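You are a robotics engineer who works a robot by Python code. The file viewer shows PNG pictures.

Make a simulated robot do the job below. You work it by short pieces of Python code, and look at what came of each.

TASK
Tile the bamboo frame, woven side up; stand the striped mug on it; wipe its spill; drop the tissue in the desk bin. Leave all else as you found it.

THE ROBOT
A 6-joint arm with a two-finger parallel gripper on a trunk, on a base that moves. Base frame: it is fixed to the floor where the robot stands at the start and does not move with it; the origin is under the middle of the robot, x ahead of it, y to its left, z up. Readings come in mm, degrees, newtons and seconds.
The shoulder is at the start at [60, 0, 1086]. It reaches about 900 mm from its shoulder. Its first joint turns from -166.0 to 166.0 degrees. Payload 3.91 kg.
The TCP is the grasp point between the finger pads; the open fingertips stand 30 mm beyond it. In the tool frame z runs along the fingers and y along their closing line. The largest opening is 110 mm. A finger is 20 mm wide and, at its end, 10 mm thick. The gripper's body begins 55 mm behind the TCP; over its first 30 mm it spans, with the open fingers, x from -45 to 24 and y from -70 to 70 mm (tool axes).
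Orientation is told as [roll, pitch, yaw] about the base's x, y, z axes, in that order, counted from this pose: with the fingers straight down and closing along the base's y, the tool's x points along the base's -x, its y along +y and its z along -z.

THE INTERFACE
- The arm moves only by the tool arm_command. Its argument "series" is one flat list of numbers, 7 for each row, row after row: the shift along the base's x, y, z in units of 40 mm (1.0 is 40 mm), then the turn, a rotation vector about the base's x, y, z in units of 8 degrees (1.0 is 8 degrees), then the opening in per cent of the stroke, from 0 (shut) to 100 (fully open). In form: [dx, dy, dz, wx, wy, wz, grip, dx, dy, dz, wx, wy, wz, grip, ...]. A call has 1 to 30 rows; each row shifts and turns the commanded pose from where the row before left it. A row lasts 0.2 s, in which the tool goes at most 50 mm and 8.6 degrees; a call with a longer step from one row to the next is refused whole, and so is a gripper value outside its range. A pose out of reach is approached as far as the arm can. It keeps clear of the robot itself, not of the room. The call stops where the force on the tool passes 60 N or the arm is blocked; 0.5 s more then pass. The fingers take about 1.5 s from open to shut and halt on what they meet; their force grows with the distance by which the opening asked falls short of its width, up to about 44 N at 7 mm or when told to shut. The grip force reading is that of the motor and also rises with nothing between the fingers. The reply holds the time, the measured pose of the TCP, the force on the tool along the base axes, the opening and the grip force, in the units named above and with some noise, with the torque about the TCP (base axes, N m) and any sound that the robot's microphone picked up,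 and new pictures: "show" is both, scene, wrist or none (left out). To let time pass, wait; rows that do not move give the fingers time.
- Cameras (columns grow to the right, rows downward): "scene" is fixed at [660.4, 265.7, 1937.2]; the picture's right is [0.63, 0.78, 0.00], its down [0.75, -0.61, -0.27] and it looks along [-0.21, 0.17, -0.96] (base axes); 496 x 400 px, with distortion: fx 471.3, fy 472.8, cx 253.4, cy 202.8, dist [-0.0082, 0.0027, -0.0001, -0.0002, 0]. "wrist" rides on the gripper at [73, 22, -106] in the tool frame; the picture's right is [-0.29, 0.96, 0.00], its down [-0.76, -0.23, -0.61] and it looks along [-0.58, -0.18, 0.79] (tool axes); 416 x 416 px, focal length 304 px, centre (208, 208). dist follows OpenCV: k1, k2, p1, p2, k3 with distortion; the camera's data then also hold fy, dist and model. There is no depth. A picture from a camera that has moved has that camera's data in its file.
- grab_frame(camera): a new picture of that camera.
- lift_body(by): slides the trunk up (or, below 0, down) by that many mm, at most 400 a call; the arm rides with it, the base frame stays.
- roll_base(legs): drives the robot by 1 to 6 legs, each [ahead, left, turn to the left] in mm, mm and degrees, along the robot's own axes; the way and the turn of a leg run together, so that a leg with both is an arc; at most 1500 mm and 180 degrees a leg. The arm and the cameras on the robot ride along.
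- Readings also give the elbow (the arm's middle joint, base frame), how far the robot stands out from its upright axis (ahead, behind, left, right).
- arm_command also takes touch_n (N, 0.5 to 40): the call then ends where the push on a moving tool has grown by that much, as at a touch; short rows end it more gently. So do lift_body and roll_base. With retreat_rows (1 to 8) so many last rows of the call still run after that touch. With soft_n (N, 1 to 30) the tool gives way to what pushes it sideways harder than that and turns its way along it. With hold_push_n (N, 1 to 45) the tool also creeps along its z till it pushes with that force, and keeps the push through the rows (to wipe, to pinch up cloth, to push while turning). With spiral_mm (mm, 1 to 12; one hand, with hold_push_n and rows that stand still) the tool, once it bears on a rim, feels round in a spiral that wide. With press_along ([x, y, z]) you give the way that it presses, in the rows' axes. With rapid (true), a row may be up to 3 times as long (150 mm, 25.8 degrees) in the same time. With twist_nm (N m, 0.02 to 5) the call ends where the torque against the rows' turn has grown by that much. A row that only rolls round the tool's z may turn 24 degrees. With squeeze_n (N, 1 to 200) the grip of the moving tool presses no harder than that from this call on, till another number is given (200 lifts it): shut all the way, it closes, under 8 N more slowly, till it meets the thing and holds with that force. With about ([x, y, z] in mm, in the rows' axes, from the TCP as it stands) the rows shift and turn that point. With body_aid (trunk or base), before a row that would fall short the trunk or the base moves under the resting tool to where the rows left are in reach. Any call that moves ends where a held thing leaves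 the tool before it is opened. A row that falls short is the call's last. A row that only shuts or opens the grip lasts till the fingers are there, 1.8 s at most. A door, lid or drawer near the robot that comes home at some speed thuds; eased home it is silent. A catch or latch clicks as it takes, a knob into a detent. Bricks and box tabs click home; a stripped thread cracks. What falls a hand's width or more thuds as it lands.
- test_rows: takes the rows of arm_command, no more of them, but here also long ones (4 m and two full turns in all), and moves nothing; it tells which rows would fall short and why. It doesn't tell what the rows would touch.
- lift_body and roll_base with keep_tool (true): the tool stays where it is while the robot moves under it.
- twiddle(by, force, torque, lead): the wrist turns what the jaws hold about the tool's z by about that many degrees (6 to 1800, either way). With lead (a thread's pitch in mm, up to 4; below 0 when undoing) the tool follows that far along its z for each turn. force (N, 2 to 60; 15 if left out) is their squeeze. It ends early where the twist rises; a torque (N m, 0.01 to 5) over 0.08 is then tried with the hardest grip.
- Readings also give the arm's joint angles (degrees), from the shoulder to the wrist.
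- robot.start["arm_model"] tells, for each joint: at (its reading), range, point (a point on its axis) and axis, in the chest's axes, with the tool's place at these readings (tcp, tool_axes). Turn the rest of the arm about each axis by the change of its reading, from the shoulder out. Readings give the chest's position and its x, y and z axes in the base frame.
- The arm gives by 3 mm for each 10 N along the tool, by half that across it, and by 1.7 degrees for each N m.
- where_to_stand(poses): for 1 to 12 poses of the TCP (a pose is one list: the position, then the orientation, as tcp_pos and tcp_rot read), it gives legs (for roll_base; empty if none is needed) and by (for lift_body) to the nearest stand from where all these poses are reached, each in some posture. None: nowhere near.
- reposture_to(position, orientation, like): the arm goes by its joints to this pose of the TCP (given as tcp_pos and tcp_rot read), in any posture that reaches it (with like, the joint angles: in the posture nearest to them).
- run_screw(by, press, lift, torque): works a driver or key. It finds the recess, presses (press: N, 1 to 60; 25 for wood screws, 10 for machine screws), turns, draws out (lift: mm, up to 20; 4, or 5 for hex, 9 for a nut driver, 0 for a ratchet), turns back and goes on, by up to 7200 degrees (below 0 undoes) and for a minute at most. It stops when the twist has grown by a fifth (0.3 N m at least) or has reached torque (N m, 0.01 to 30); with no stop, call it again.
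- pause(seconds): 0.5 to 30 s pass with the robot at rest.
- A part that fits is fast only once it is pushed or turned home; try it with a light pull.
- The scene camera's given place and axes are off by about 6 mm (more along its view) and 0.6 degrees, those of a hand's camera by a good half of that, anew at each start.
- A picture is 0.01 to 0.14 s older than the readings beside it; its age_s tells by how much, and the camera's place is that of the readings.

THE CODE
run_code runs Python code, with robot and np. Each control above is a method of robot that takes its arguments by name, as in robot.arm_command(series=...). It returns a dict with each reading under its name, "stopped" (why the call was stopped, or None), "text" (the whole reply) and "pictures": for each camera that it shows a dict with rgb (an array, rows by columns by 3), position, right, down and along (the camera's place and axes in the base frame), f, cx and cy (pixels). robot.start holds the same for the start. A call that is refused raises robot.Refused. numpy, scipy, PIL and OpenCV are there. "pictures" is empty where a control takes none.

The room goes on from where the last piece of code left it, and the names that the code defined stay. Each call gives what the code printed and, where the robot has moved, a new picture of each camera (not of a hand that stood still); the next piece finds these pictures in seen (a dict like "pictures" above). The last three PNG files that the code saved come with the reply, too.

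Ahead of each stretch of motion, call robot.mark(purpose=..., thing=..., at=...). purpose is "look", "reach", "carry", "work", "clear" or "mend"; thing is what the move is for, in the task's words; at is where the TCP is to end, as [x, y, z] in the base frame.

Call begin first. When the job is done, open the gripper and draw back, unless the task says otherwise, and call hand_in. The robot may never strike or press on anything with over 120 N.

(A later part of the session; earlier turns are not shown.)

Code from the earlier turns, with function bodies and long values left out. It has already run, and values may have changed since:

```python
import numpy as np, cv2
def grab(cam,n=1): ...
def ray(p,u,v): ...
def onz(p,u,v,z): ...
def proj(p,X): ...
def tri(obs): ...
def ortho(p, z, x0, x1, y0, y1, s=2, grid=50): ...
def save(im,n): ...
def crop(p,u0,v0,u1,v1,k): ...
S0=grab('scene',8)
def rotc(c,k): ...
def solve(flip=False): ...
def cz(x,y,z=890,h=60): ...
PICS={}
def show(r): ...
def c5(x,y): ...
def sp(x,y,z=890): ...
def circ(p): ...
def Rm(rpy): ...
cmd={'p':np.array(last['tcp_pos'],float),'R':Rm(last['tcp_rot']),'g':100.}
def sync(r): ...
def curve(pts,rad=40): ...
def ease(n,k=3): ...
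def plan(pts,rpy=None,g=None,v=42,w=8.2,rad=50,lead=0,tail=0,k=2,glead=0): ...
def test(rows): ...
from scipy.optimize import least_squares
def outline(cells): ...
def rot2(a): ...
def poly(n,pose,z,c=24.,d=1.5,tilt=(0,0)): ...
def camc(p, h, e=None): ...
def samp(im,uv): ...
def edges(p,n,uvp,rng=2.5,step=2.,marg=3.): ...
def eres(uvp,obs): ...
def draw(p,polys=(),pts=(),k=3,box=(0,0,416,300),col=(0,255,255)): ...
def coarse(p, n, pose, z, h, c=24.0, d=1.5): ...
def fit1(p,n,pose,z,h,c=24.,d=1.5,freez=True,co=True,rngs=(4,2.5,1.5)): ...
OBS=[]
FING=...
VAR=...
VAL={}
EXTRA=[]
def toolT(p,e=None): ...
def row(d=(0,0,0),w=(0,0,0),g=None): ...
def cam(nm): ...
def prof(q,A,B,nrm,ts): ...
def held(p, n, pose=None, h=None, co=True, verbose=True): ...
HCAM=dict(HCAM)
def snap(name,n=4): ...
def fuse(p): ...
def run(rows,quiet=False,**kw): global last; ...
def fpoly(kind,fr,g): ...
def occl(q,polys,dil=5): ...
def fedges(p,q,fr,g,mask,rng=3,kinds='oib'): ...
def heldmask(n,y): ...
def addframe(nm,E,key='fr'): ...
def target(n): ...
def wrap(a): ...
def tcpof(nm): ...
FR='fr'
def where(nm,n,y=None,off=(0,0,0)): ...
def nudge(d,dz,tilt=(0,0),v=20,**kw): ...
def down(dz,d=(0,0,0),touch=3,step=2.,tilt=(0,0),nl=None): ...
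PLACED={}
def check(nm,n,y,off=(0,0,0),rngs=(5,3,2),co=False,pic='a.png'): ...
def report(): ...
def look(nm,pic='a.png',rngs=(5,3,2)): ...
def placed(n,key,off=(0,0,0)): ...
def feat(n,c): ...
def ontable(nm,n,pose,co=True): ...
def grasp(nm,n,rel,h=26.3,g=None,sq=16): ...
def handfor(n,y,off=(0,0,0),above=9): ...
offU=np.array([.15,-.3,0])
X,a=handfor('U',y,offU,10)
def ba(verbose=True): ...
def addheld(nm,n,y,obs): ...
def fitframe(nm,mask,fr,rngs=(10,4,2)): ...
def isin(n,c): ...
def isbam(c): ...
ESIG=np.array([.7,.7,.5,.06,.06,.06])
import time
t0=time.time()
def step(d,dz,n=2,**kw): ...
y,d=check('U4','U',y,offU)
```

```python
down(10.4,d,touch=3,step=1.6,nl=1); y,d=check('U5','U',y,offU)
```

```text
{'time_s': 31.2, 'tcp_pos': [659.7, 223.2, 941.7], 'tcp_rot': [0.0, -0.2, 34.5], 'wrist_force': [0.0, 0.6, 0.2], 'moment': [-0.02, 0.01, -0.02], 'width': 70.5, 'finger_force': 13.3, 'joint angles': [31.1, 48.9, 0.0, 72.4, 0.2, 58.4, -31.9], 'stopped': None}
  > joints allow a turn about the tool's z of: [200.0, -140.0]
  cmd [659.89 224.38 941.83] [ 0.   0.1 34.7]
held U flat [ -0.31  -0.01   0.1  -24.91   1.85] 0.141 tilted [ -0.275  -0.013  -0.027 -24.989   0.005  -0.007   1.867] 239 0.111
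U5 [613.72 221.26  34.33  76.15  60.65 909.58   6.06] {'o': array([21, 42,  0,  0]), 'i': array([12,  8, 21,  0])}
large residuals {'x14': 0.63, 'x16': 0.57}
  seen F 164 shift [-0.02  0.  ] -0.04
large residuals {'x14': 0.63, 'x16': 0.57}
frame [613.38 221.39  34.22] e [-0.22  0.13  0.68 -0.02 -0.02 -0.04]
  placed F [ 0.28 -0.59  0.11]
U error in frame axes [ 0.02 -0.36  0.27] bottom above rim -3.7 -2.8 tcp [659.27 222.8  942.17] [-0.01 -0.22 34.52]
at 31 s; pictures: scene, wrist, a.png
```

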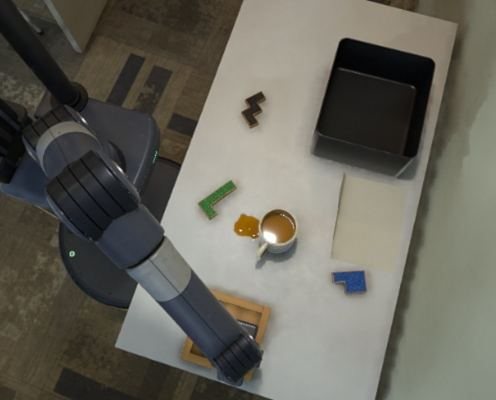

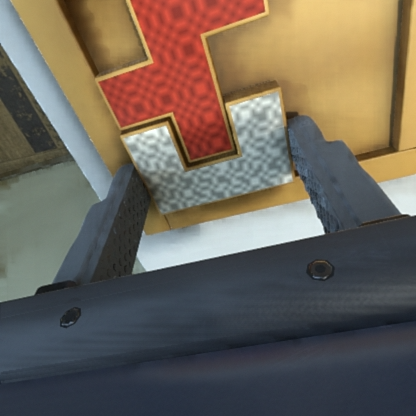

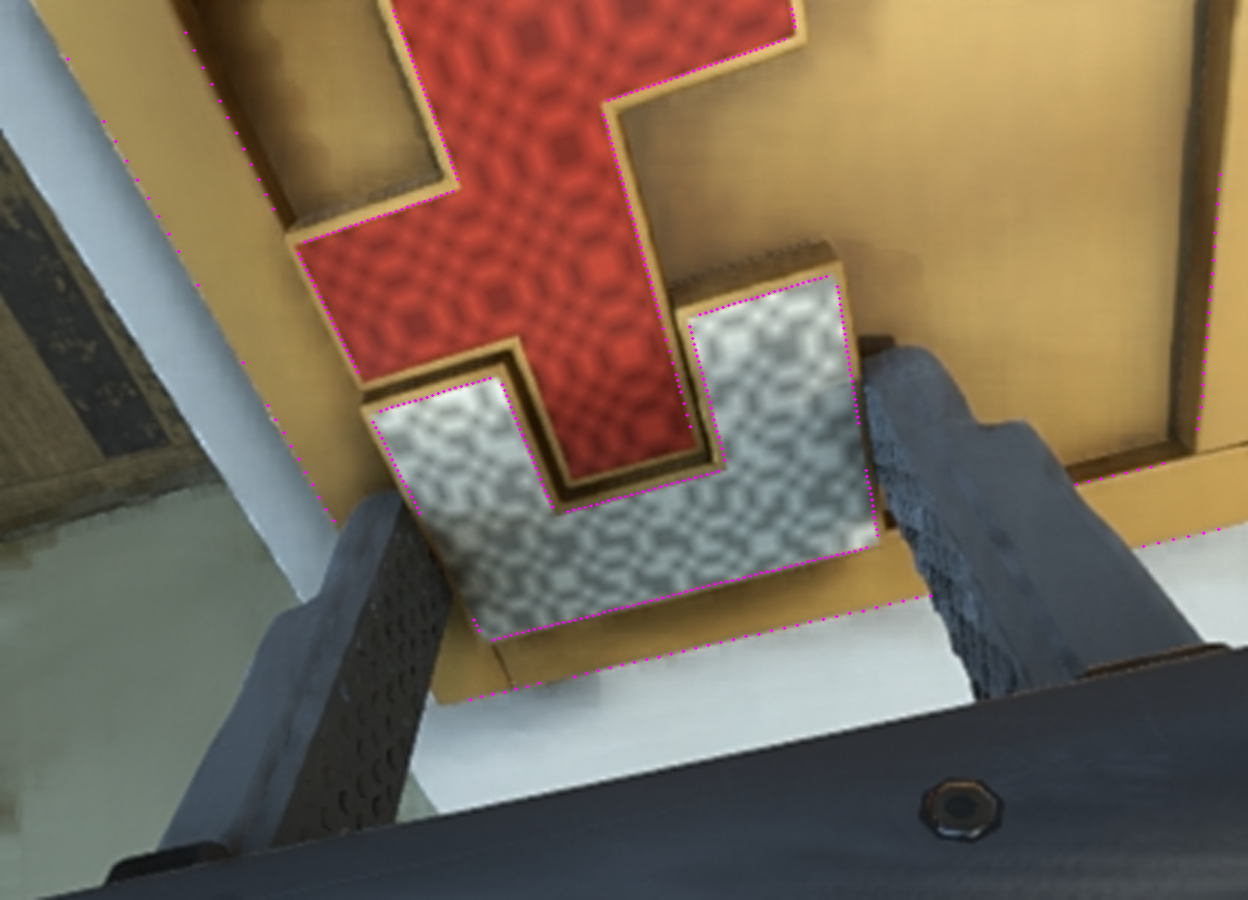

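```python
robot.mark(purpose='clear',thing='white tile',at=[659,223,980])
run([row((0,0,-1.2)),row(g=78)]); placed('U','Ua',(.17,-.66,.2)); look('U6')
for z in (1137,1160,1180): print(z,[onz(S0,u/4,70+v/4,z).round(0) for u,v in[(215,1015),(245,1012),(300,1095),(295,1120)]])
print([ (onz(S0,u/3,v/3,900)[:2]@[.832,.555]).round(0) for u,v in[(1127,1195),(1372,72),(1230,720)]])
print([ (onz(cam('F1'),u/3,v/3,900)[:2]@[.832,.555]).round(0) for u,v in[(0,606),(440,813)]])
```

```text
{'time_s': 31.8, 'tcp_pos': [660.1, 223.7, 941.4], 'tcp_rot': [-0.3, -0.3, 34.7], 'wrist_force': [1.3, 0.9, 3.4], 'moment': [-0.15, -0.09, 0.01], 'width': 85.9, 'finger_force': 0.1, 'joint angles': [30.9, 48.9, 0.0, 72.4, -0.1, 58.2, -31.6], 'stopped': None}
  > joints allow a turn about the tool's z of: [200.0, -140.0]
  cmd [659.89 224.38 940.63] [ 0.   0.1 34.7]
U6 [614.67 222.25  34.15  76.41  60.63 910.21   6.07] {'o': array([ 0, 39,  0,  0]), 'i': array([0, 5, 0, 0])}
large residuals {'x14': 0.63, 'x16': 0.57}
  seen F 71 shift [-0.04 -0.  ] 0.28
  seen U 110 shift [-0.15 -0.  ] 0.2
large residuals {'x14': 0.63, 'x16': 0.57}
  placed F [ 0.29 -0.59  0.13]
  placed U [-0.06 -0.67  0.32]
1137 [array([ 438.,   23., 1137.]), array([ 444.,   33., 1137.]), array([ 486.,   33., 1137.]), array([ 493.,   26., 1137.])]
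1160 [array([ 444.,   30., 1160.]), array([ 451.,   40., 1160.]), array([ 491.,   39., 1160.]), array([ 498.,   33., 1160.])]
1180 [array([ 450.,   36., 1180.]), array([ 456.,   46., 1180.]), array([ 496.,   45., 1180.]), array([ 502.,   39., 1180.])]
[np.float64(973.0), np.float64(970.0), np.float64(971.0)]
[np.float64(963.0), np.float64(961.0)]
at 32 s; pictures: scene, wrist, a.png
```

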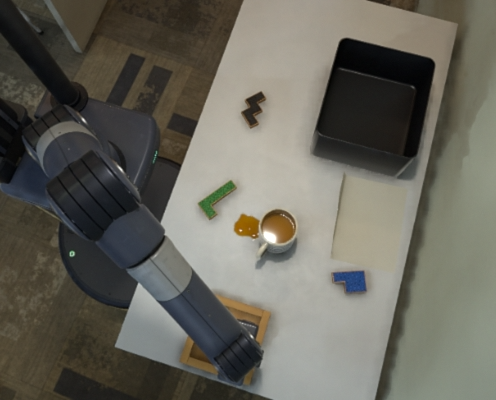

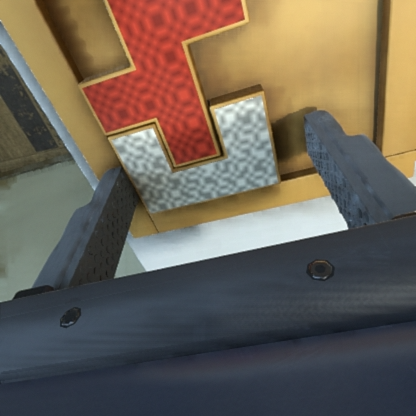

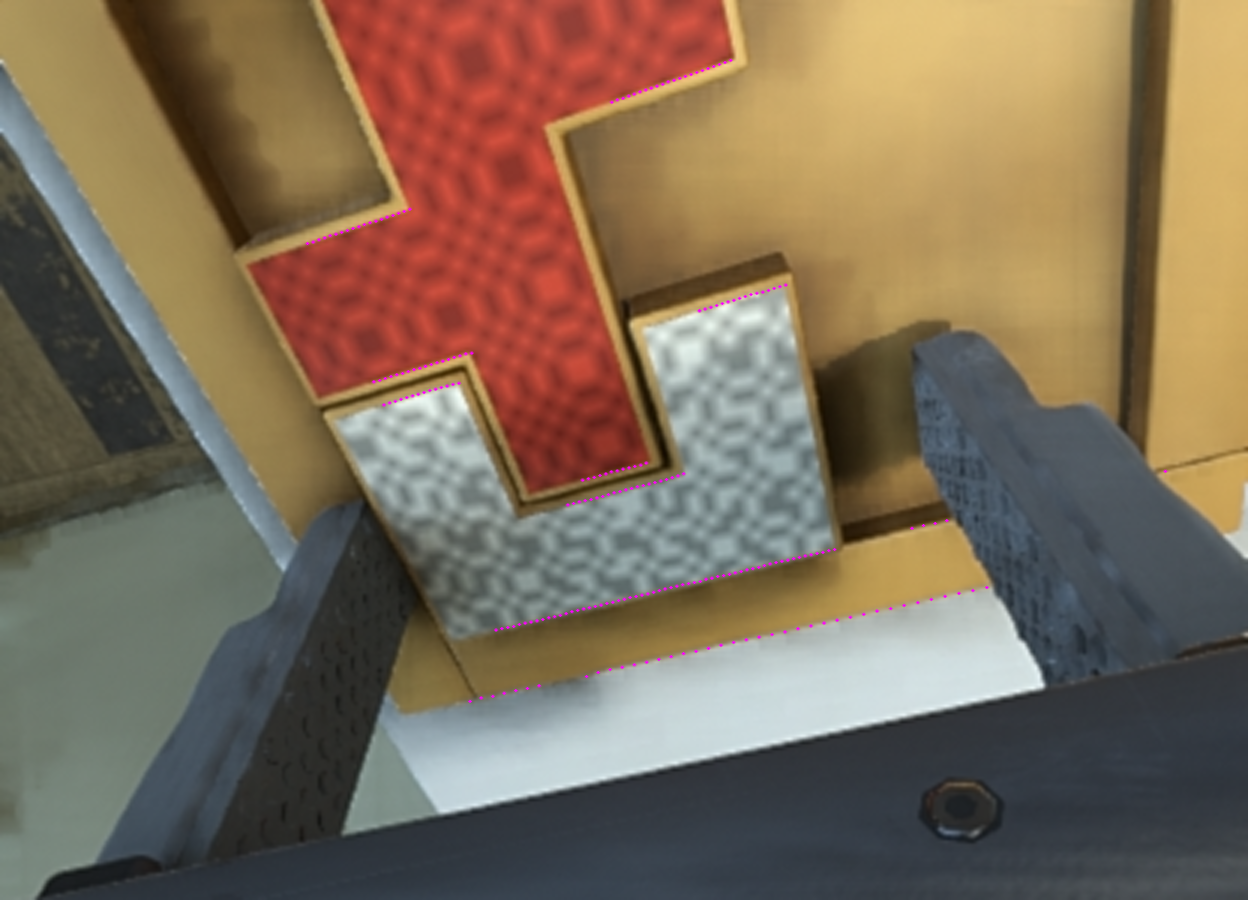

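```python
EXTRA.pop();OBS.pop();OBS.pop(); ba(False)
def relpose(k,V,frk):
    fr=V[frk]; return np.r_[rot2(-fr[2])@(V[k][:2]-fr[:2]),V[k][2]-fr[2]]
def newframe(key,shift,sig=.4):
    global FR
    old=FR; fr=VAL[old]; v=np.r_[fr[:2]+rot2(fr[2])@np.array(shift[:2]),fr[2]+shift[2]]
    VAR[key]=(v,np.array([20,20,10.])); VAL[key]=v.copy(); FR=key
    for m,k in list(PLACED.items()):
        t=relpose(k,VAL,old); k2=m+key; w=np.r_[v[:2]+rot2(v[2])@t[:2],v[2]+t[2]]; VAR[k2]=(w,np.array([20,20,10.])); VAL[k2]=w.copy(); PLACED[m]=k2
        EXTRA.append((lambda V,C,k2=k2,t=t,key=key:(relpose(k2,V,key)-t)/sig,[]))
newframe('frB',(0,-6.5,0)); VAL.pop('eU6'); look('U6',pic='b.png'); print(VAL[FR],VAL['fr'],tcpof('U6')[0])
robot.mark(purpose='reach',thing='blue tile',at=[689,498,937])
rows=plan([cmd['p']+[0,0,50],[689,470,985],[689.4,498,962]],[0,0,-35],lead=2,rad=35); test(rows)
run(rows); p=snap('P1'); ontable('P1','P',[689.4,498,-35])
```

```text
large residuals {'x14': 0.63, 'x16': 0.57}
U6 [619.08 215.59  34.21  76.35  60.76 910.31   6.07] {'o': array([24, 43,  0,  0]), 'i': array([13,  8, 30,  0])}
large residuals {'x14': 0.62, 'x16': 0.56}
  seen F 244 shift [-0.09  0.41] 0.22
  seen U 131 shift [-0.21  0.97] 0.17
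large residuals {'x14': 0.62, 'x16': 0.56, 'x19': 0.63, 'x20': 1.14}
  placed F [ 0.2  -0.22  0.32]
  placed U [-0.03  0.08  0.37]
[618.95239901 215.55079432  34.22624913] [613.36936028 221.3977818   34.22101531] [660.11168472 223.37638489 941.78644017]
every row is in reach
{'time_s': 34.7, 'tcp_pos': [688.4, 497.8, 960.9], 'tcp_rot': [0.1, -0.2, -35.5], 'wrist_force': [-0.5, -0.3, -0.4], 'moment': [0.02, 0.0, -0.02], 'width': 85.9, 'finger_force': 0.0, 'joint angles': [5.4, 63.3, 0.0, 40.4, -0.2, 76.1, 64.0], 'stopped': None}
  > joints allow a turn about the tool's z of: [100.0, -230.0]
  cmd [689.4 498.  962. ] [  0.   0. -35.]
[686.39 501.23 -35.18 909.7    2.09] 150 0.084
H [-1.462  0.449  8.493 -0.084 -0.316 -0.074 -0.   ] +- [0.13 0.25 0.36 0.04 0.05 0.05 0.  ]
ztop [909.77] +- [0.36]
dP [2.09] +- [0.08]
P0 [686.4  501.21 -35.18] +- [0.73 0.72 0.11]
eP1 [-0.    0.    0.13  0.   -0.   -0.  ] +- [0.7  0.7  0.31 0.06 0.06 0.06]
large residuals {'x14': 0.62, 'x16': 0.56, 'x19': 0.63, 'x20': 1.14}
tcp [688.63 497.7  961.06] [  0.05  -0.16 -35.47]
at 35 s; pictures: scene, wrist, b.png, a.png
```

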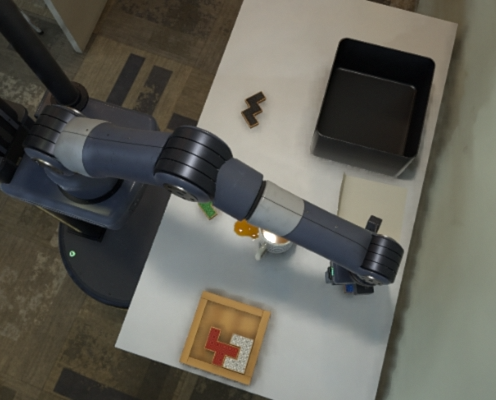

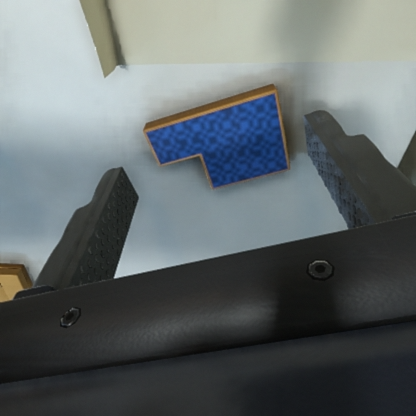

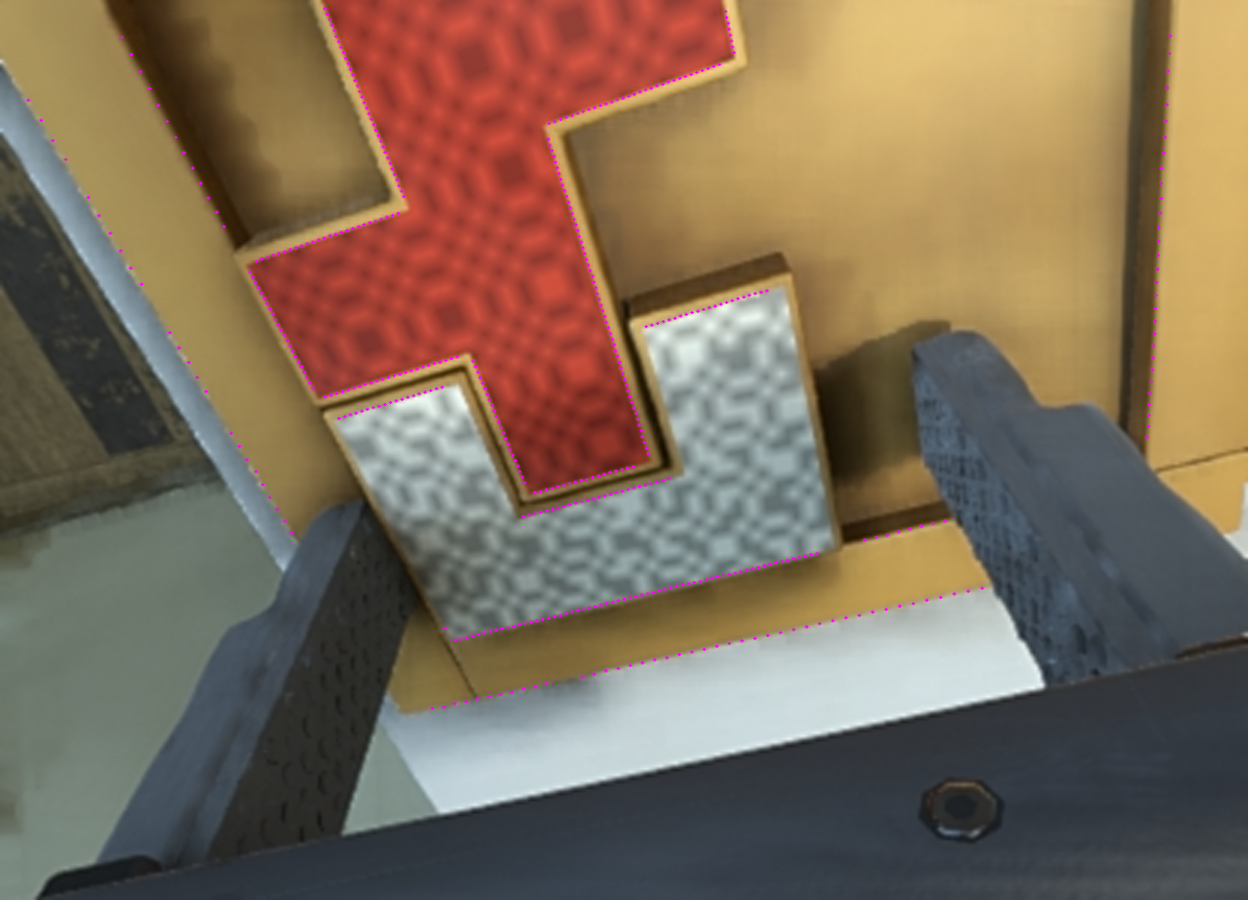

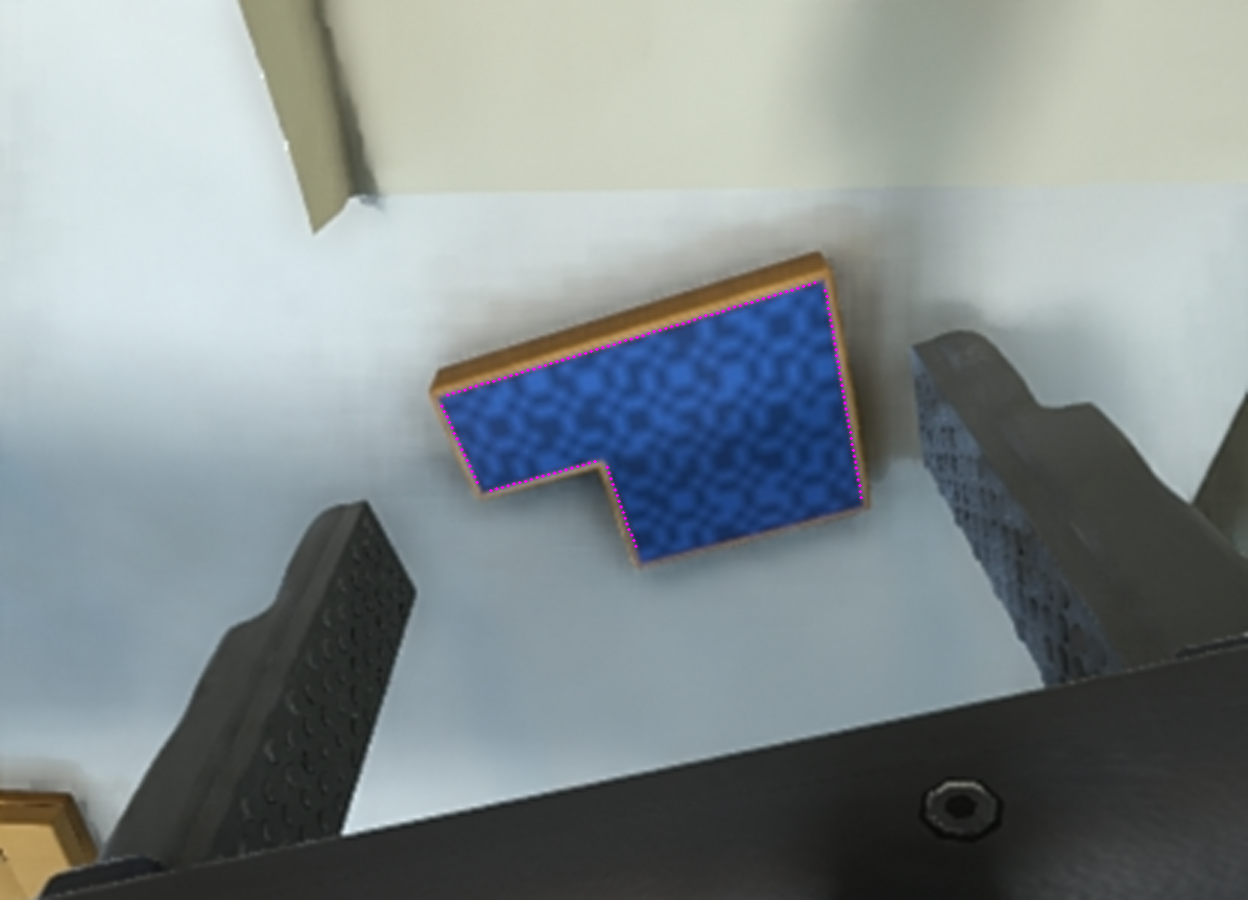

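```python
def addtile(nm,m,k,hm=None):
    p=PICS[nm]; q=cam(nm); x=VAL[k].copy()
    for rng in (3.5,2,1.5):
        o=edges(p,m,proj(q,poly(m,x,VAL['zin'][0],24,VAL['d'+m][0])),rng)
        if hm is not None and len(o): o=o[[not hm[int(v),int(u)] for _,u,v in o]]
        if len(o)<=10: return np.zeros((0,3))
        s=least_squares(lambda x:np.r_[eres(proj(q,poly(m,x,VAL['zin'][0],24,VAL['d'+m][0])),o),(x-VAL[k])*.3],x,loss='soft_l1',f_scale=.2); x=s.x
    o=o[np.abs(s.fun[:-3])<.55]; print('  seen',m,len(o),'shift',(rot2(-VAL[FR][2])@(x-VAL[k])[:2]).round(2),(x-VAL[k])[2].round(2))
    OBS.append((nm,m,k,o)); return o
def check(nm,n,y,off=(0,0,0),rngs=(5,3,2),co=False,pic='a.png'):
    p=snap(nm) if nm not in PICS else PICS[nm]; pts=[]; hm=np.zeros((416,416),np.uint8)
    if n: y,obs=held(p,n,y,co=co); addheld(nm,n,y,obs); hm=heldmask(n,y); pts=[obs[:,1:]]
    q=cam(nm); mask=hm|occl(q,[poly(m,VAL[k],VAL['zin'][0],24,0) for m,k in PLACED.items()],7)
    x,E=fitframe(nm,mask,VAL[FR],rngs); addframe(nm,E,FR); pts+=[o[:,1:] for o in E.values()]
    ba(False)
    for m,k in PLACED.items(): pts.append(addtile(nm,m,k,hm)[:,1:])
    ba(False)
    print('frame',VAL[FR].round(2),'e',VAL['e'+nm].round(2)); report(); save(draw(p,[],np.vstack(pts)),pic)
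    if n: return y,where(nm,n,off=off)
def look(nm,**kw): check(nm,None,None,**kw)
OBS[:]=[o for o in OBS if not(o[0]=='U6' and o[1]=='U')]; addtile('U6','U',PLACED['U']); ba(False); report()
grasp('P1','P',0,h=26.8,sq=20); p=snap('P2'); y,obs=held(p,'P',[0,0,0,-26.5]); save(draw(p,[],obs[:,1:]),'a.png')
```

```text
seen U 241 shift [-0.02  0.48] -0.03
large residuals {'x14': 0.62, 'x16': 0.56, 'x19': 0.61, 'x20': 1.76}
  placed F [ 0.22 -0.23  0.33]
  placed U [-0.03  0.54  0.32]
{'time_s': 36.9, 'tcp_pos': [685.1, 500.5, 937.7], 'tcp_rot': [-0.1, -0.2, -35.0], 'wrist_force': [0.7, 0.2, -0.1], 'moment': [0.03, 0.02, 0.03], 'width': 70.7, 'finger_force': 16.8, 'joint angles': [5.1, 65.0, 0.0, 41.5, -0.3, 73.6, 63.7], 'stopped': None}
  > joints allow a turn about the tool's z of: [100.0, -230.0]
  cmd [687.17 501.51 937.51] [ -0.03   0.09 -34.7 ]
held P flat [  0.01  -0.1    0.02 -26.82   2.12] 0.084 tilted [  0.156  -0.107  -0.022 -27.081  -0.006  -0.002   2.068] 113 0.083
at 37 s; pictures: scene, wrist, a.png
```

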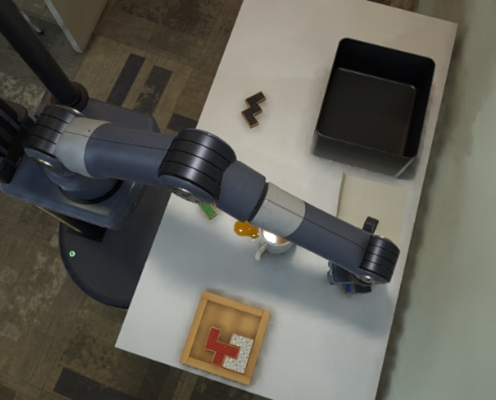

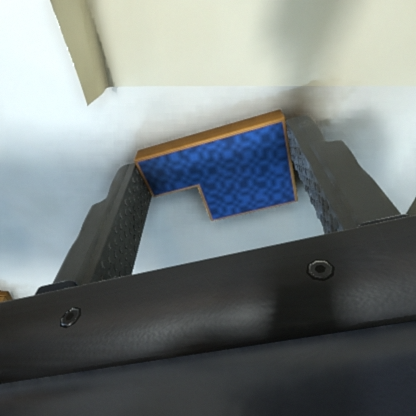

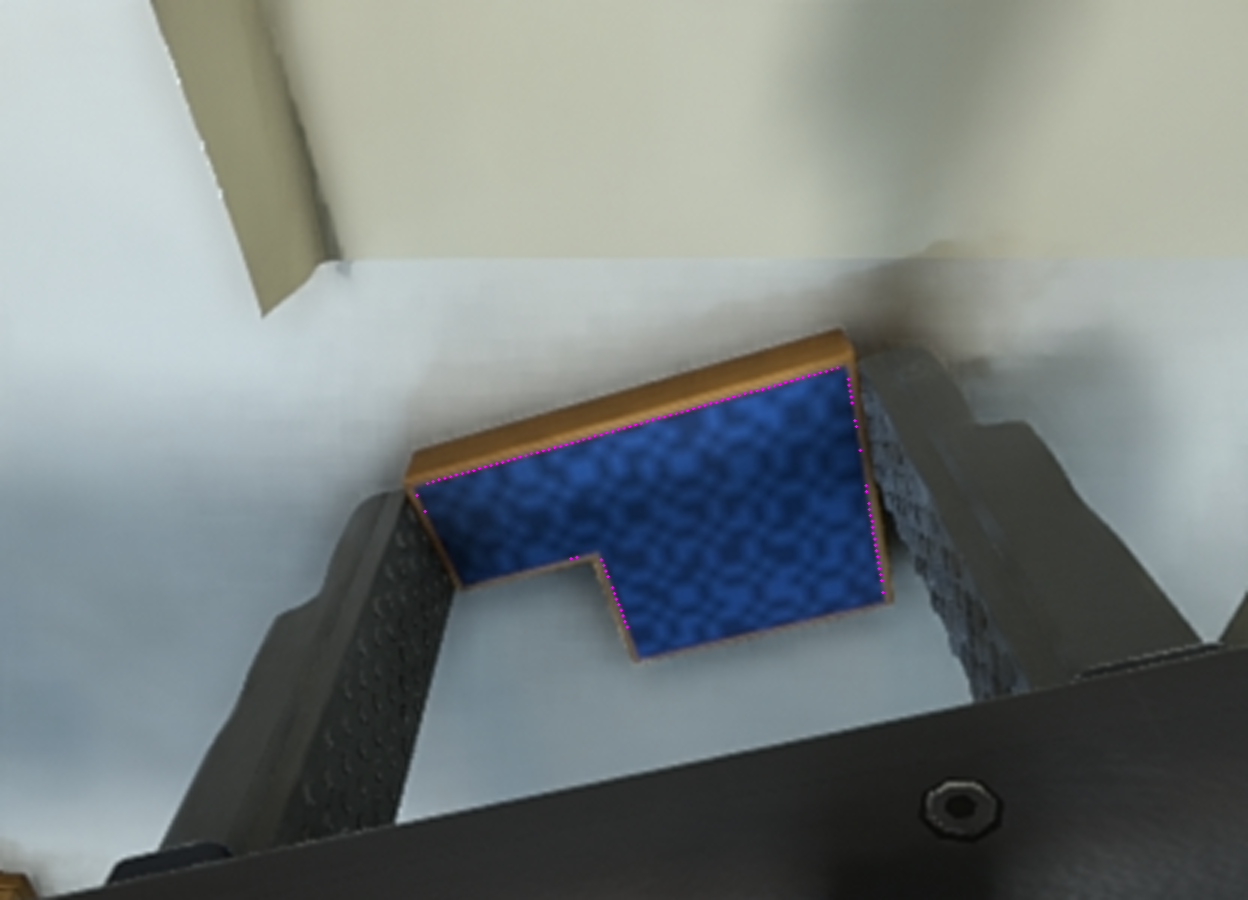

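```python
def edges(p,n,uvp,rng=2.5,step=2.,marg=3.):
    im=p['f32']; obs=[]; ts=np.arange(-rng-3,rng+3.01,.1)
    for i in range(len(uvp)):
        a,b=uvp[i],uvp[(i+1)%len(uvp)]; L=np.linalg.norm(b-a); t=(b-a)/L; o=np.array([-t[1],t[0]])
        if L<2*marg+1: continue
        ss=np.arange(marg,L-marg+.01,step); base=a+ss[:,None]*t
        C=samp(im,np.array([base[:,None]+k*t+ts[None,:,None]*o for k in(-.7,0,.7)])).mean(0)
        f=feat(n,C); g=f[:,10:]-f[:,:-10]; tg=ts[5:-5]; g[:,np.abs(tg)>rng]=-1e9
        for j in range(len(ss)):
            k=g[j].argmax(); u=base[j]+tg[k]*o
            if g[j,k]<12 or abs(tg[k])>rng-.15 or u.min()<4 or u.max()>411: continue
            if not isin(n,C[j,k+5-28:k+5-15].mean(0)): continue
            cb=C[j,k+5+6:k+5+14].mean(0)
            if not (isbam(cb) or (n=='P' and cb[0]>cb[2]-15 and cb[0]>45)): continue
            obs.append((i,*u))
    return np.array(obs).reshape(-1,3)
offP=np.array([.3,.35,0])
X,a=handfor('P',y,offP,10); print(X,a)
robot.mark(purpose='carry',thing='blue tile',at=[float(X[0]),float(X[1]),943])
run(plan([cmd['p']+[0,0,45],X+[0,0,20],X],[0,0.0,a],rad=30,v=38,lead=1))
y,d=check('P3','P',y,offP)
```

```text
[612.49910483 268.40250909 957.50132196] -55.75206072232601
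{'time_s': 39.4, 'tcp_pos': [612.6, 265.8, 954.8], 'tcp_rot': [0.0, -0.2, -56.1], 'wrist_force': [1.2, -0.3, -0.1], 'moment': [0.03, -0.01, 0.0], 'width': 70.7, 'finger_force': 16.5, 'joint angles': [25.6, 42.3, 0.0, 81.9, -0.2, 55.8, 64.4], 'stopped': None}
  > joints allow a turn about the tool's z of: [100.0, -230.0]
  cmd [612.5 268.4 957.5] [  0.     0.   -55.75]
held P flat [  0.17  -0.14   0.07 -27.12   2.08] 0.119 tilted [  0.207  -0.128  -0.008 -27.142  -0.005  -0.002   2.039] 200 0.091
P3 [618.14 215.32  33.76  76.23  60.52 909.37   6.07] {'o': array([ 0, 13, 52, 25]), 'i': array([ 0,  0,  0, 16])}
large residuals {'x14': 0.62, 'x16': 0.56, 'x19': 0.68, 'x20': 1.84}
  seen F 88 shift [-0.03  0.65] 0.21
  seen U 45 shift [-0.37  0.59] -0.03
large residuals {'x14': 0.62, 'x16': 0.57, 'x19': 0.72, 'x20': 1.87}
frame [618.58 215.41  33.94] e [ 0.3   0.29  1.22 -0.13 -0.09  0.17]
  placed F [ 0.18 -0.23  0.45]
  placed U [-0.06  0.6   0.43]
P error in frame axes [-1.02 -2.16  0.07] bottom above rim 8.8 9.2 tcp [612.74 265.93 956.43] [ -0.03  -0.29 -55.92]
at 39 s; pictures: scene, wrist, a.png
```

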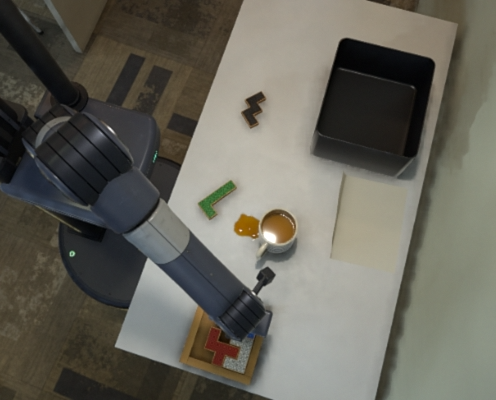

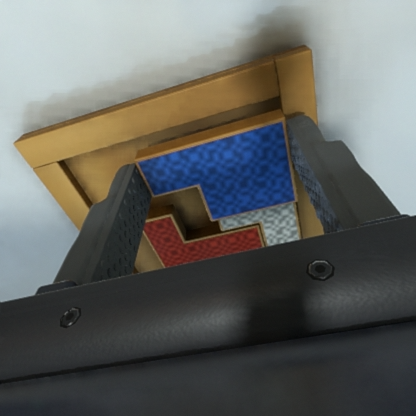

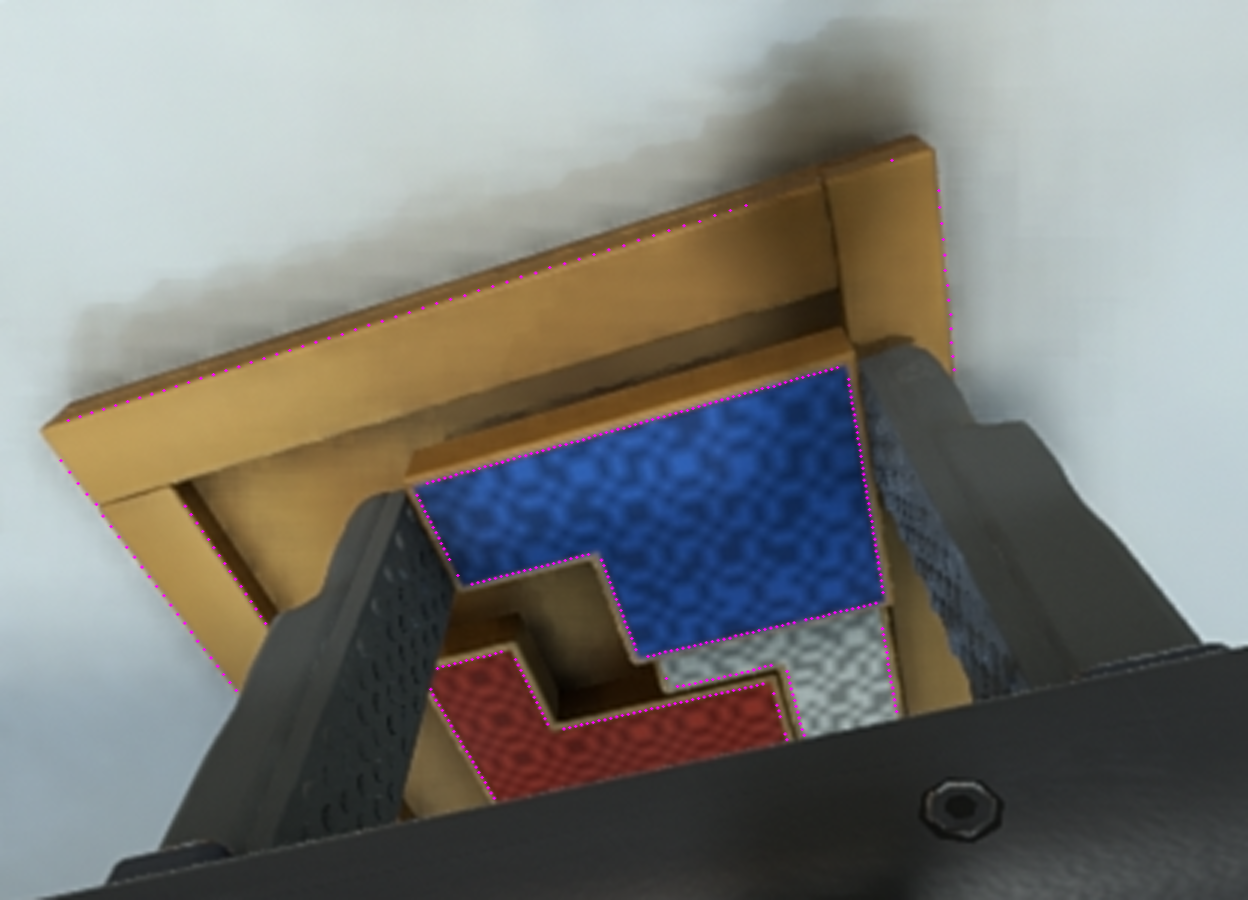

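```python
def fedges(p,q,fr,g,mask,rng=3,kinds='oi'):
    im=p['f32']; out={}; ts=np.arange(-rng-4,rng+4.01,.1)
    for kind in kinds:
        X=fpoly(kind,fr,g); obs=[]
        for i in range(4):
            A,B=X[i],X[(i+1)%4]; n3=np.array([(B-A)[1],-(B-A)[0],0]); n3/=np.linalg.norm(n3)
            side=(q['position']-A)@n3
            if kind=='i' and -20<side<0: continue
            if kind=='o' and -3<side<25: continue
            for s in np.linspace(.04,.96,70):
                M=A+(B-A)*s; u=proj(q,M)
                if u.min()<8 or u.max()>407 or mask[int(u[1]),int(u[0])]: continue
                t=proj(q,M+(B-A)*.01)-u; t/=np.linalg.norm(t); o=np.array([-t[1],t[0]])
                if kind=='i' and side<0 and abs((proj(q,M-[0,0,g[3]])-u)@o)<2.2: continue
                x0,y0=int(u[0])-18,int(u[1])-18; x0=max(x0,0); y0=max(y0,0)
                C=samp(im[y0:y0+38,x0:x0+38],(u-[x0,y0])+np.array([-1,0,1])[:,None,None]*t+ts[None,:,None]*o).mean(0)
                f=C[:,2] if (kind=='o' and side<0) else (C[:,0] if kind=='i' else -C[:,0])
                gr=f[10:]-f[:-10]; tg=ts[5:-5]; gr[np.abs(tg)>rng]=-1e9; k=gr.argmax()
                if gr[k]<12 or abs(tg[k])>rng-.15: continue
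                ci=C[k+5-35:k+5-15].mean(0); co=C[k+5+15:k+5+35].mean(0)
                if kind=='o' and side<0: ok=ci[0]>ci[2]+30 and co[2]>co[0]-12 and co[2]>110
                else: ok=ci[0]>ci[2]+20 and co[0]>co[2]+25
                if ok: obs.append((i,*(u+tg[k]*o)))
        if obs: out[kind]=np.array(obs)
    return out
EXTRA.pop();EXTRA.pop();OBS.pop();OBS.pop(); VAL.pop('eP3'); ba(False); newframe('frC',(0,0,-.3),.15)
y,d=check('P3','P',y,offP,pic='b.png')
step(d*[.9,.9,.7,1],-(d[3]-6)); y,d=check('P4','P',y,offP)
```

```text
large residuals {'x14': 0.62, 'x16': 0.56, 'x19': 0.61, 'x20': 1.76}
held P flat [  0.18  -0.14   0.08 -27.13   2.07] 0.119 tilted [  0.208  -0.127  -0.01  -27.141  -0.005  -0.002   2.038] 200 0.091
P3 [618.15 215.4   33.8   76.19  60.56 909.41   6.07] {'o': array([ 0, 15, 64, 29]), 'i': array([ 0,  0, 66, 18])}
large residuals {'x14': 0.61, 'x16': 0.56, 'x19': 0.61, 'x20': 1.76}
  seen F 88 shift [0.02 0.55] 0.3
  seen U 45 shift [-0.29  0.56] 0.03
large residuals {'x14': 0.62, 'x16': 0.57, 'x19': 0.57, 'x20': 1.7, 'x22': 1.11, 'x23': 0.76}
frame [618.27 215.12  33.78] e [ 0.    0.    1.21 -0.05 -0.1   0.  ]
  placed F [0.14 0.   0.47]
  placed U [-0.22  0.59  0.29]
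P error in frame axes [-1.12 -2.17  0.06] bottom above rim 8.8 9.1 tcp [612.44 265.64 956.42] [  0.03  -0.23 -56.09]
{'time_s': 40.1, 'tcp_pos': [611.5, 269.1, 952.9], 'tcp_rot': [0.0, -0.2, -56.1], 'wrist_force': [0.5, 0.0, -0.5], 'moment': [-0.02, 0.01, -0.01], 'width': 70.7, 'finger_force': 17.0, 'joint angles': [25.3, 42.6, 0.0, 81.9, -0.2, 55.5, 64.7], 'stopped': None}
  > joints allow a turn about the tool's z of: [100.0, -230.0]
  cmd [612.25 270.59 954.53] [  0.     0.   -55.79]
held P flat [  0.15  -0.12   0.07 -27.06   2.08] 0.114 tilted [  0.173  -0.108  -0.01  -27.063  -0.005  -0.002   2.043] 201 0.097
P4 [618.13 216.14  34.1   76.26  60.63 909.91   6.08] {'o': array([ 0, 13, 64, 28]), 'i': array([ 0,  0, 69, 17])}
large residuals {'x14': 0.62, 'x16': 0.56, 'x19': 0.57, 'x20': 1.7, 'x22': 1.14, 'x23': 0.87}
  seen F 87 shift [-0.03 -0.08] 0.07
  seen U 44 shift [0.04 0.14] 0.03
large residuals {'x14': 0.62, 'x16': 0.57, 'x19': 0.57, 'x20': 1.71, 'x22': 1.14, 'x23': 0.74}
frame [618.25 215.51  33.94] e [ 0.14 -0.42  0.58  0.02 -0.06 -0.12]
  placed F [ 0.11 -0.01  0.49]
  placed U [-0.21  0.56  0.28]
P error in frame axes [-0.47 -0.45 -0.21] bottom above rim 6.5 6.8 tcp [611.88 267.78 954.01] [  0.    -0.19 -56.2 ]
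at 40 s; pictures: scene, wrist, b.png, a.png
```

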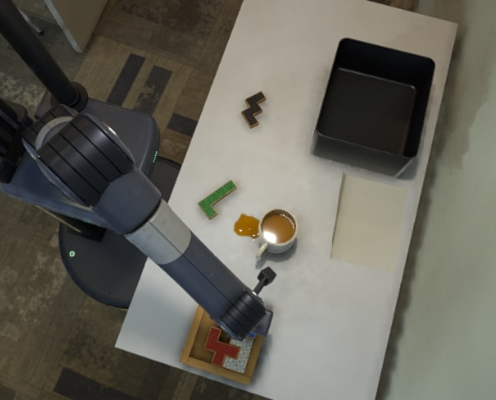

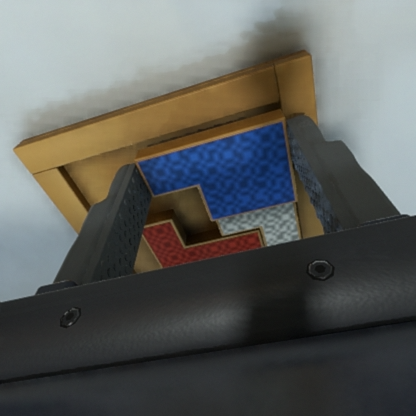

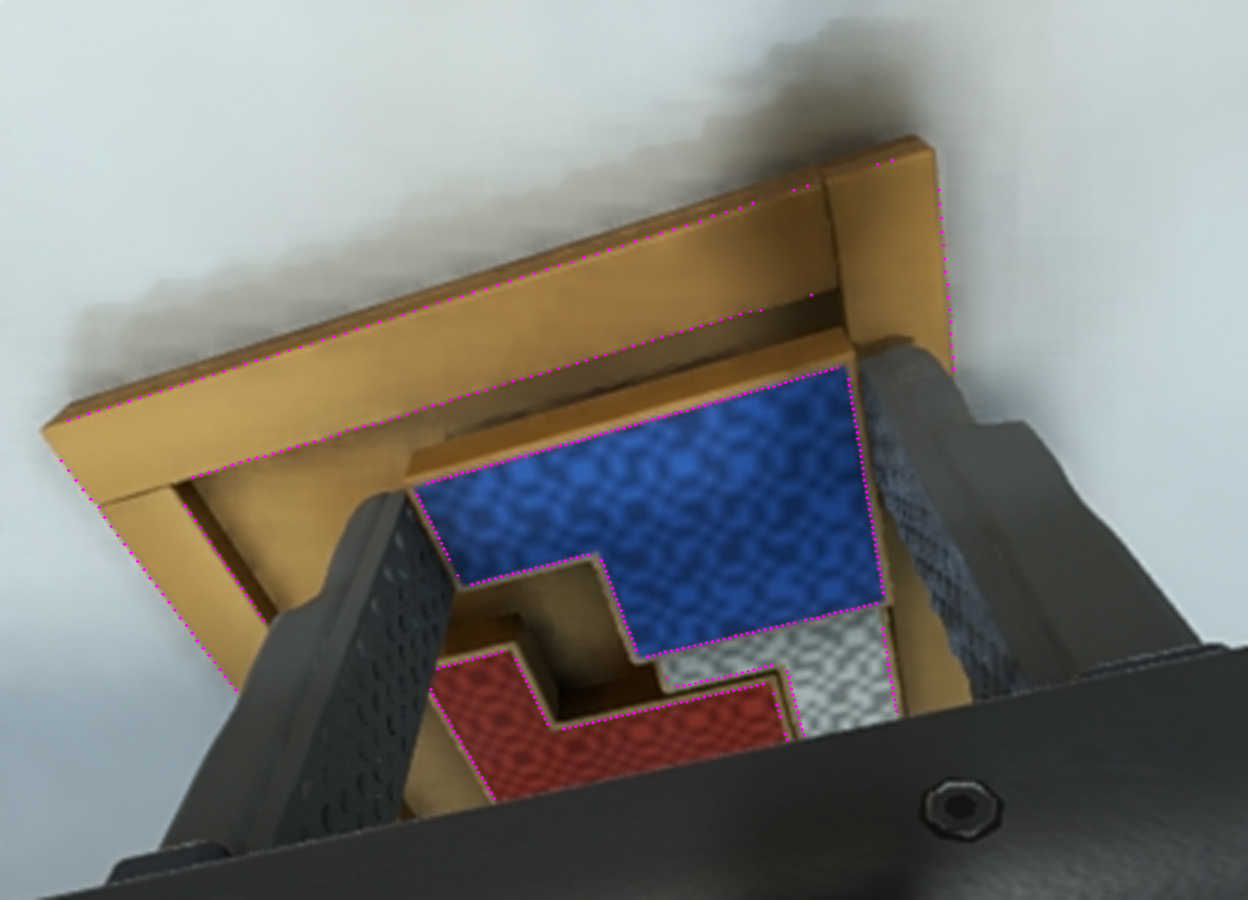

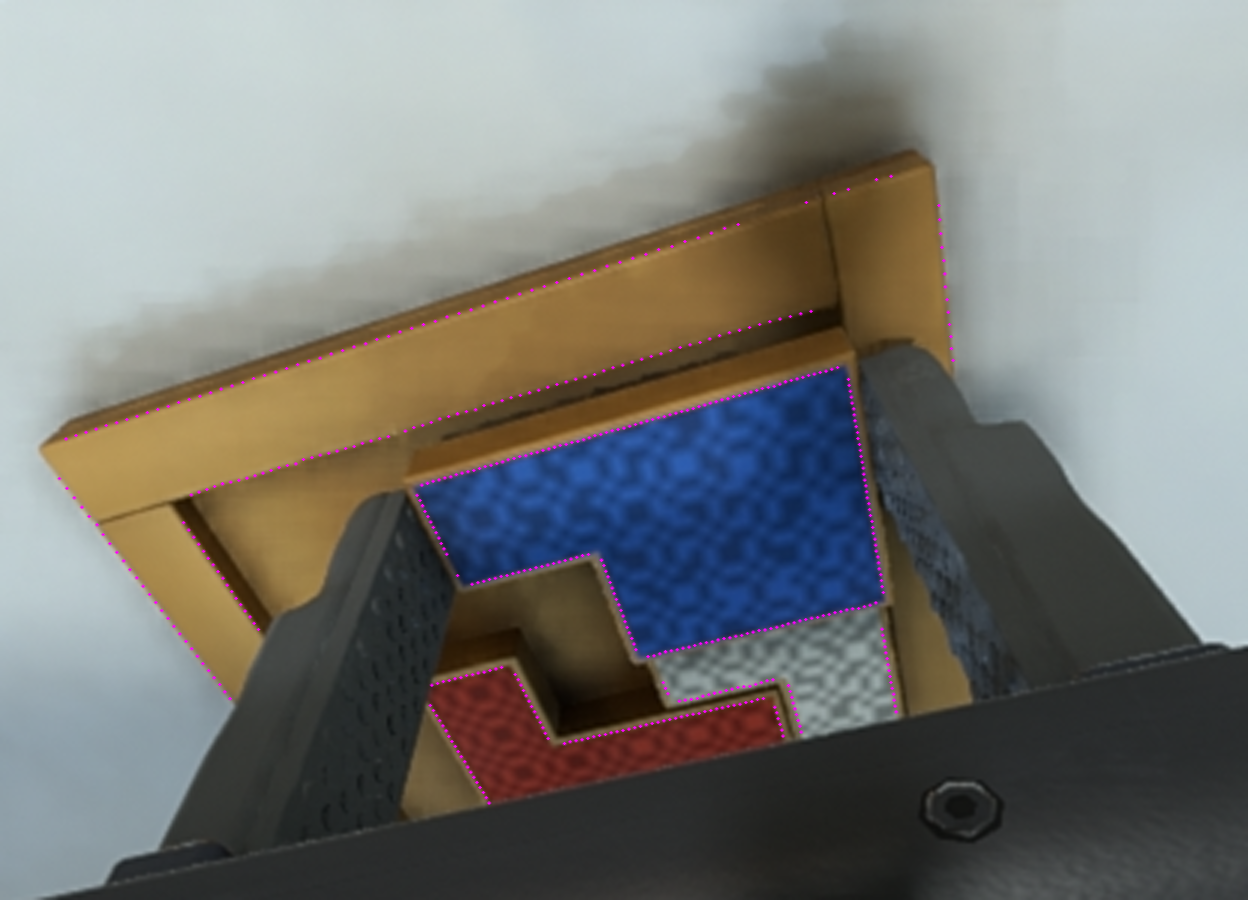

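```python
down(5.2,d*[1.1,1.1,.8,1],touch=3,step=1.1,nl=1); y,d=check('P5','P',y,offP)
```

```text
{'time_s': 41.3, 'tcp_pos': [612.3, 268.8, 949.6], 'tcp_rot': [0.0, -0.2, -56.1], 'wrist_force': [-0.3, -0.6, -0.4], 'moment': [0.03, -0.01, 0.01], 'width': 70.7, 'finger_force': 17.0, 'joint angles': [25.2, 43.0, 0.0, 82.0, -0.2, 55.0, 64.8], 'stopped': None}
  > joints allow a turn about the tool's z of: [100.0, -230.0]
  cmd [612.4  271.29 949.33] [  0.     0.   -55.63]
held P flat [  0.15  -0.11   0.06 -27.03   2.08] 0.115 tilted [  0.199  -0.113   0.02  -27.07   -0.005  -0.001   2.038] 199 0.094
P5 [619.48 214.07  34.03  76.47  60.75 910.54   6.09] {'o': array([ 0, 11, 67, 27]), 'i': array([ 0,  0, 26, 16])}
large residuals {'x14': 0.62, 'x16': 0.57, 'x19': 0.57, 'x20': 1.71, 'x22': 1.15, 'x23': 0.75}
  seen F 81 shift [0.01 0.01] 0.07
  seen U 43 shift [0.05 0.18] 0.01
large residuals {'x14': 0.62, 'x16': 0.57, 'x19': 0.57, 'x20': 1.7, 'x22': 1.15, 'x23': 0.71}
frame [618.67 215.07  33.97] e [-0.78  0.88 -0.43  0.01 -0.04 -0.05]
  placed F [ 0.11 -0.01  0.5 ]
  placed U [-0.2   0.56  0.26]
P error in frame axes [ 0.3   1.55 -0.13] bottom above rim 1.6 1.9 tcp [611.81 269.44 949.17] [ -0.04  -0.17 -56.13]
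at 41 s; pictures: scene, wrist, a.png
```

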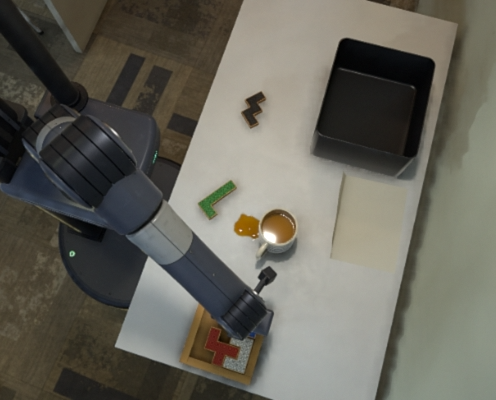

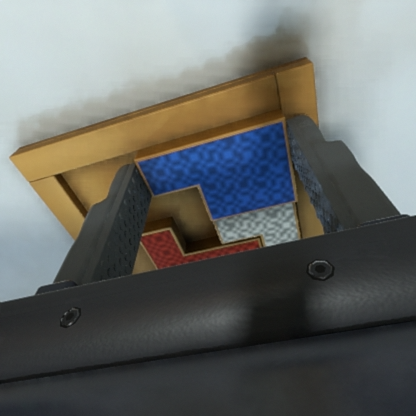

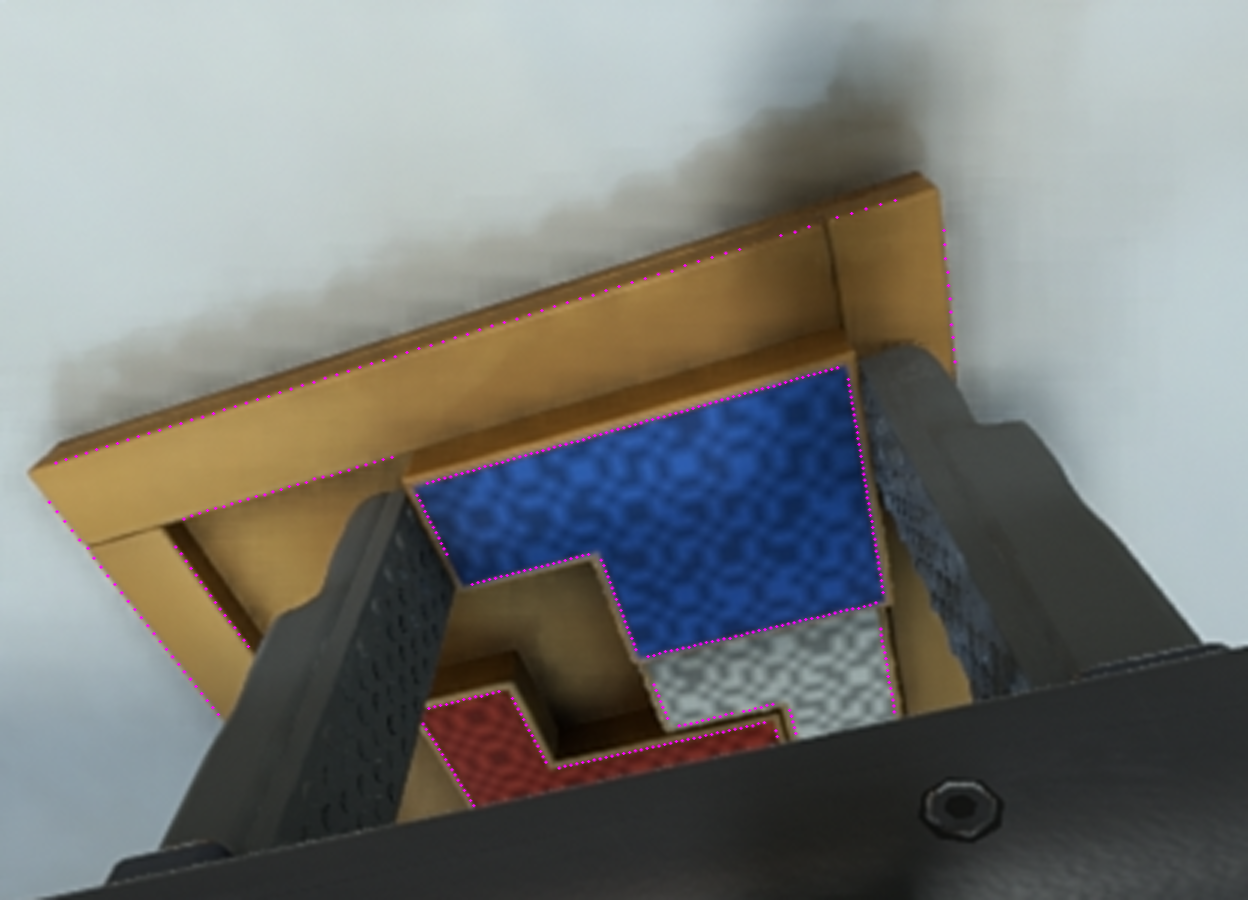

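```python
Sa=grab('scene',3)
step(d*[1,1,.5,1],-.6); y,d=check('P6','P',y,offP)
```

```text
{'time_s': 42.0, 'tcp_pos': [611.4, 268.3, 948.2], 'tcp_rot': [0.0, -0.2, -56.1], 'wrist_force': [0.5, 0.8, -0.5], 'moment': [0.0, 0.0, 0.01], 'width': 70.7, 'finger_force': 16.6, 'joint angles': [25.4, 43.2, 0.0, 81.9, -0.2, 54.8, 64.6], 'stopped': None}
  > joints allow a turn about the tool's z of: [100.0, -230.0]
  cmd [613.02 269.84 948.73] [  0.     0.   -55.56]
held P flat [  0.14  -0.1    0.06 -27.02   2.08] 0.113 tilted [  0.198  -0.106   0.029 -27.076  -0.005  -0.      2.036] 200 0.092
P6 [617.8  215.07  34.03  76.39  60.65 910.11   6.09] {'o': array([ 0, 12, 66, 27]), 'i': array([ 0,  0, 26, 17])}
large residuals {'x14': 0.62, 'x16': 0.57, 'x19': 0.57, 'x20': 1.7, 'x22': 1.15, 'x23': 0.71}
  seen F 80 shift [0.03 0.03] 0.05
  seen U 47 shift [0.03 0.23] 0.06
large residuals {'x14': 0.62, 'x16': 0.57, 'x19': 0.57, 'x20': 1.7, 'x22': 1.14, 'x23': 0.7}
frame [618.46 215.06  33.98] e [ 0.64  0.03  0.13 -0.01 -0.05 -0.04]
  placed F [ 0.11 -0.02  0.51]
  placed U [-0.2   0.56  0.25]
P error in frame axes [-0.01 -0.04 -0.09] bottom above rim 0.4 0.6 tcp [612.19 267.92 947.86] [  0.03  -0.16 -56.09]
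at 42 s; pictures: scene, wrist, a.png
```

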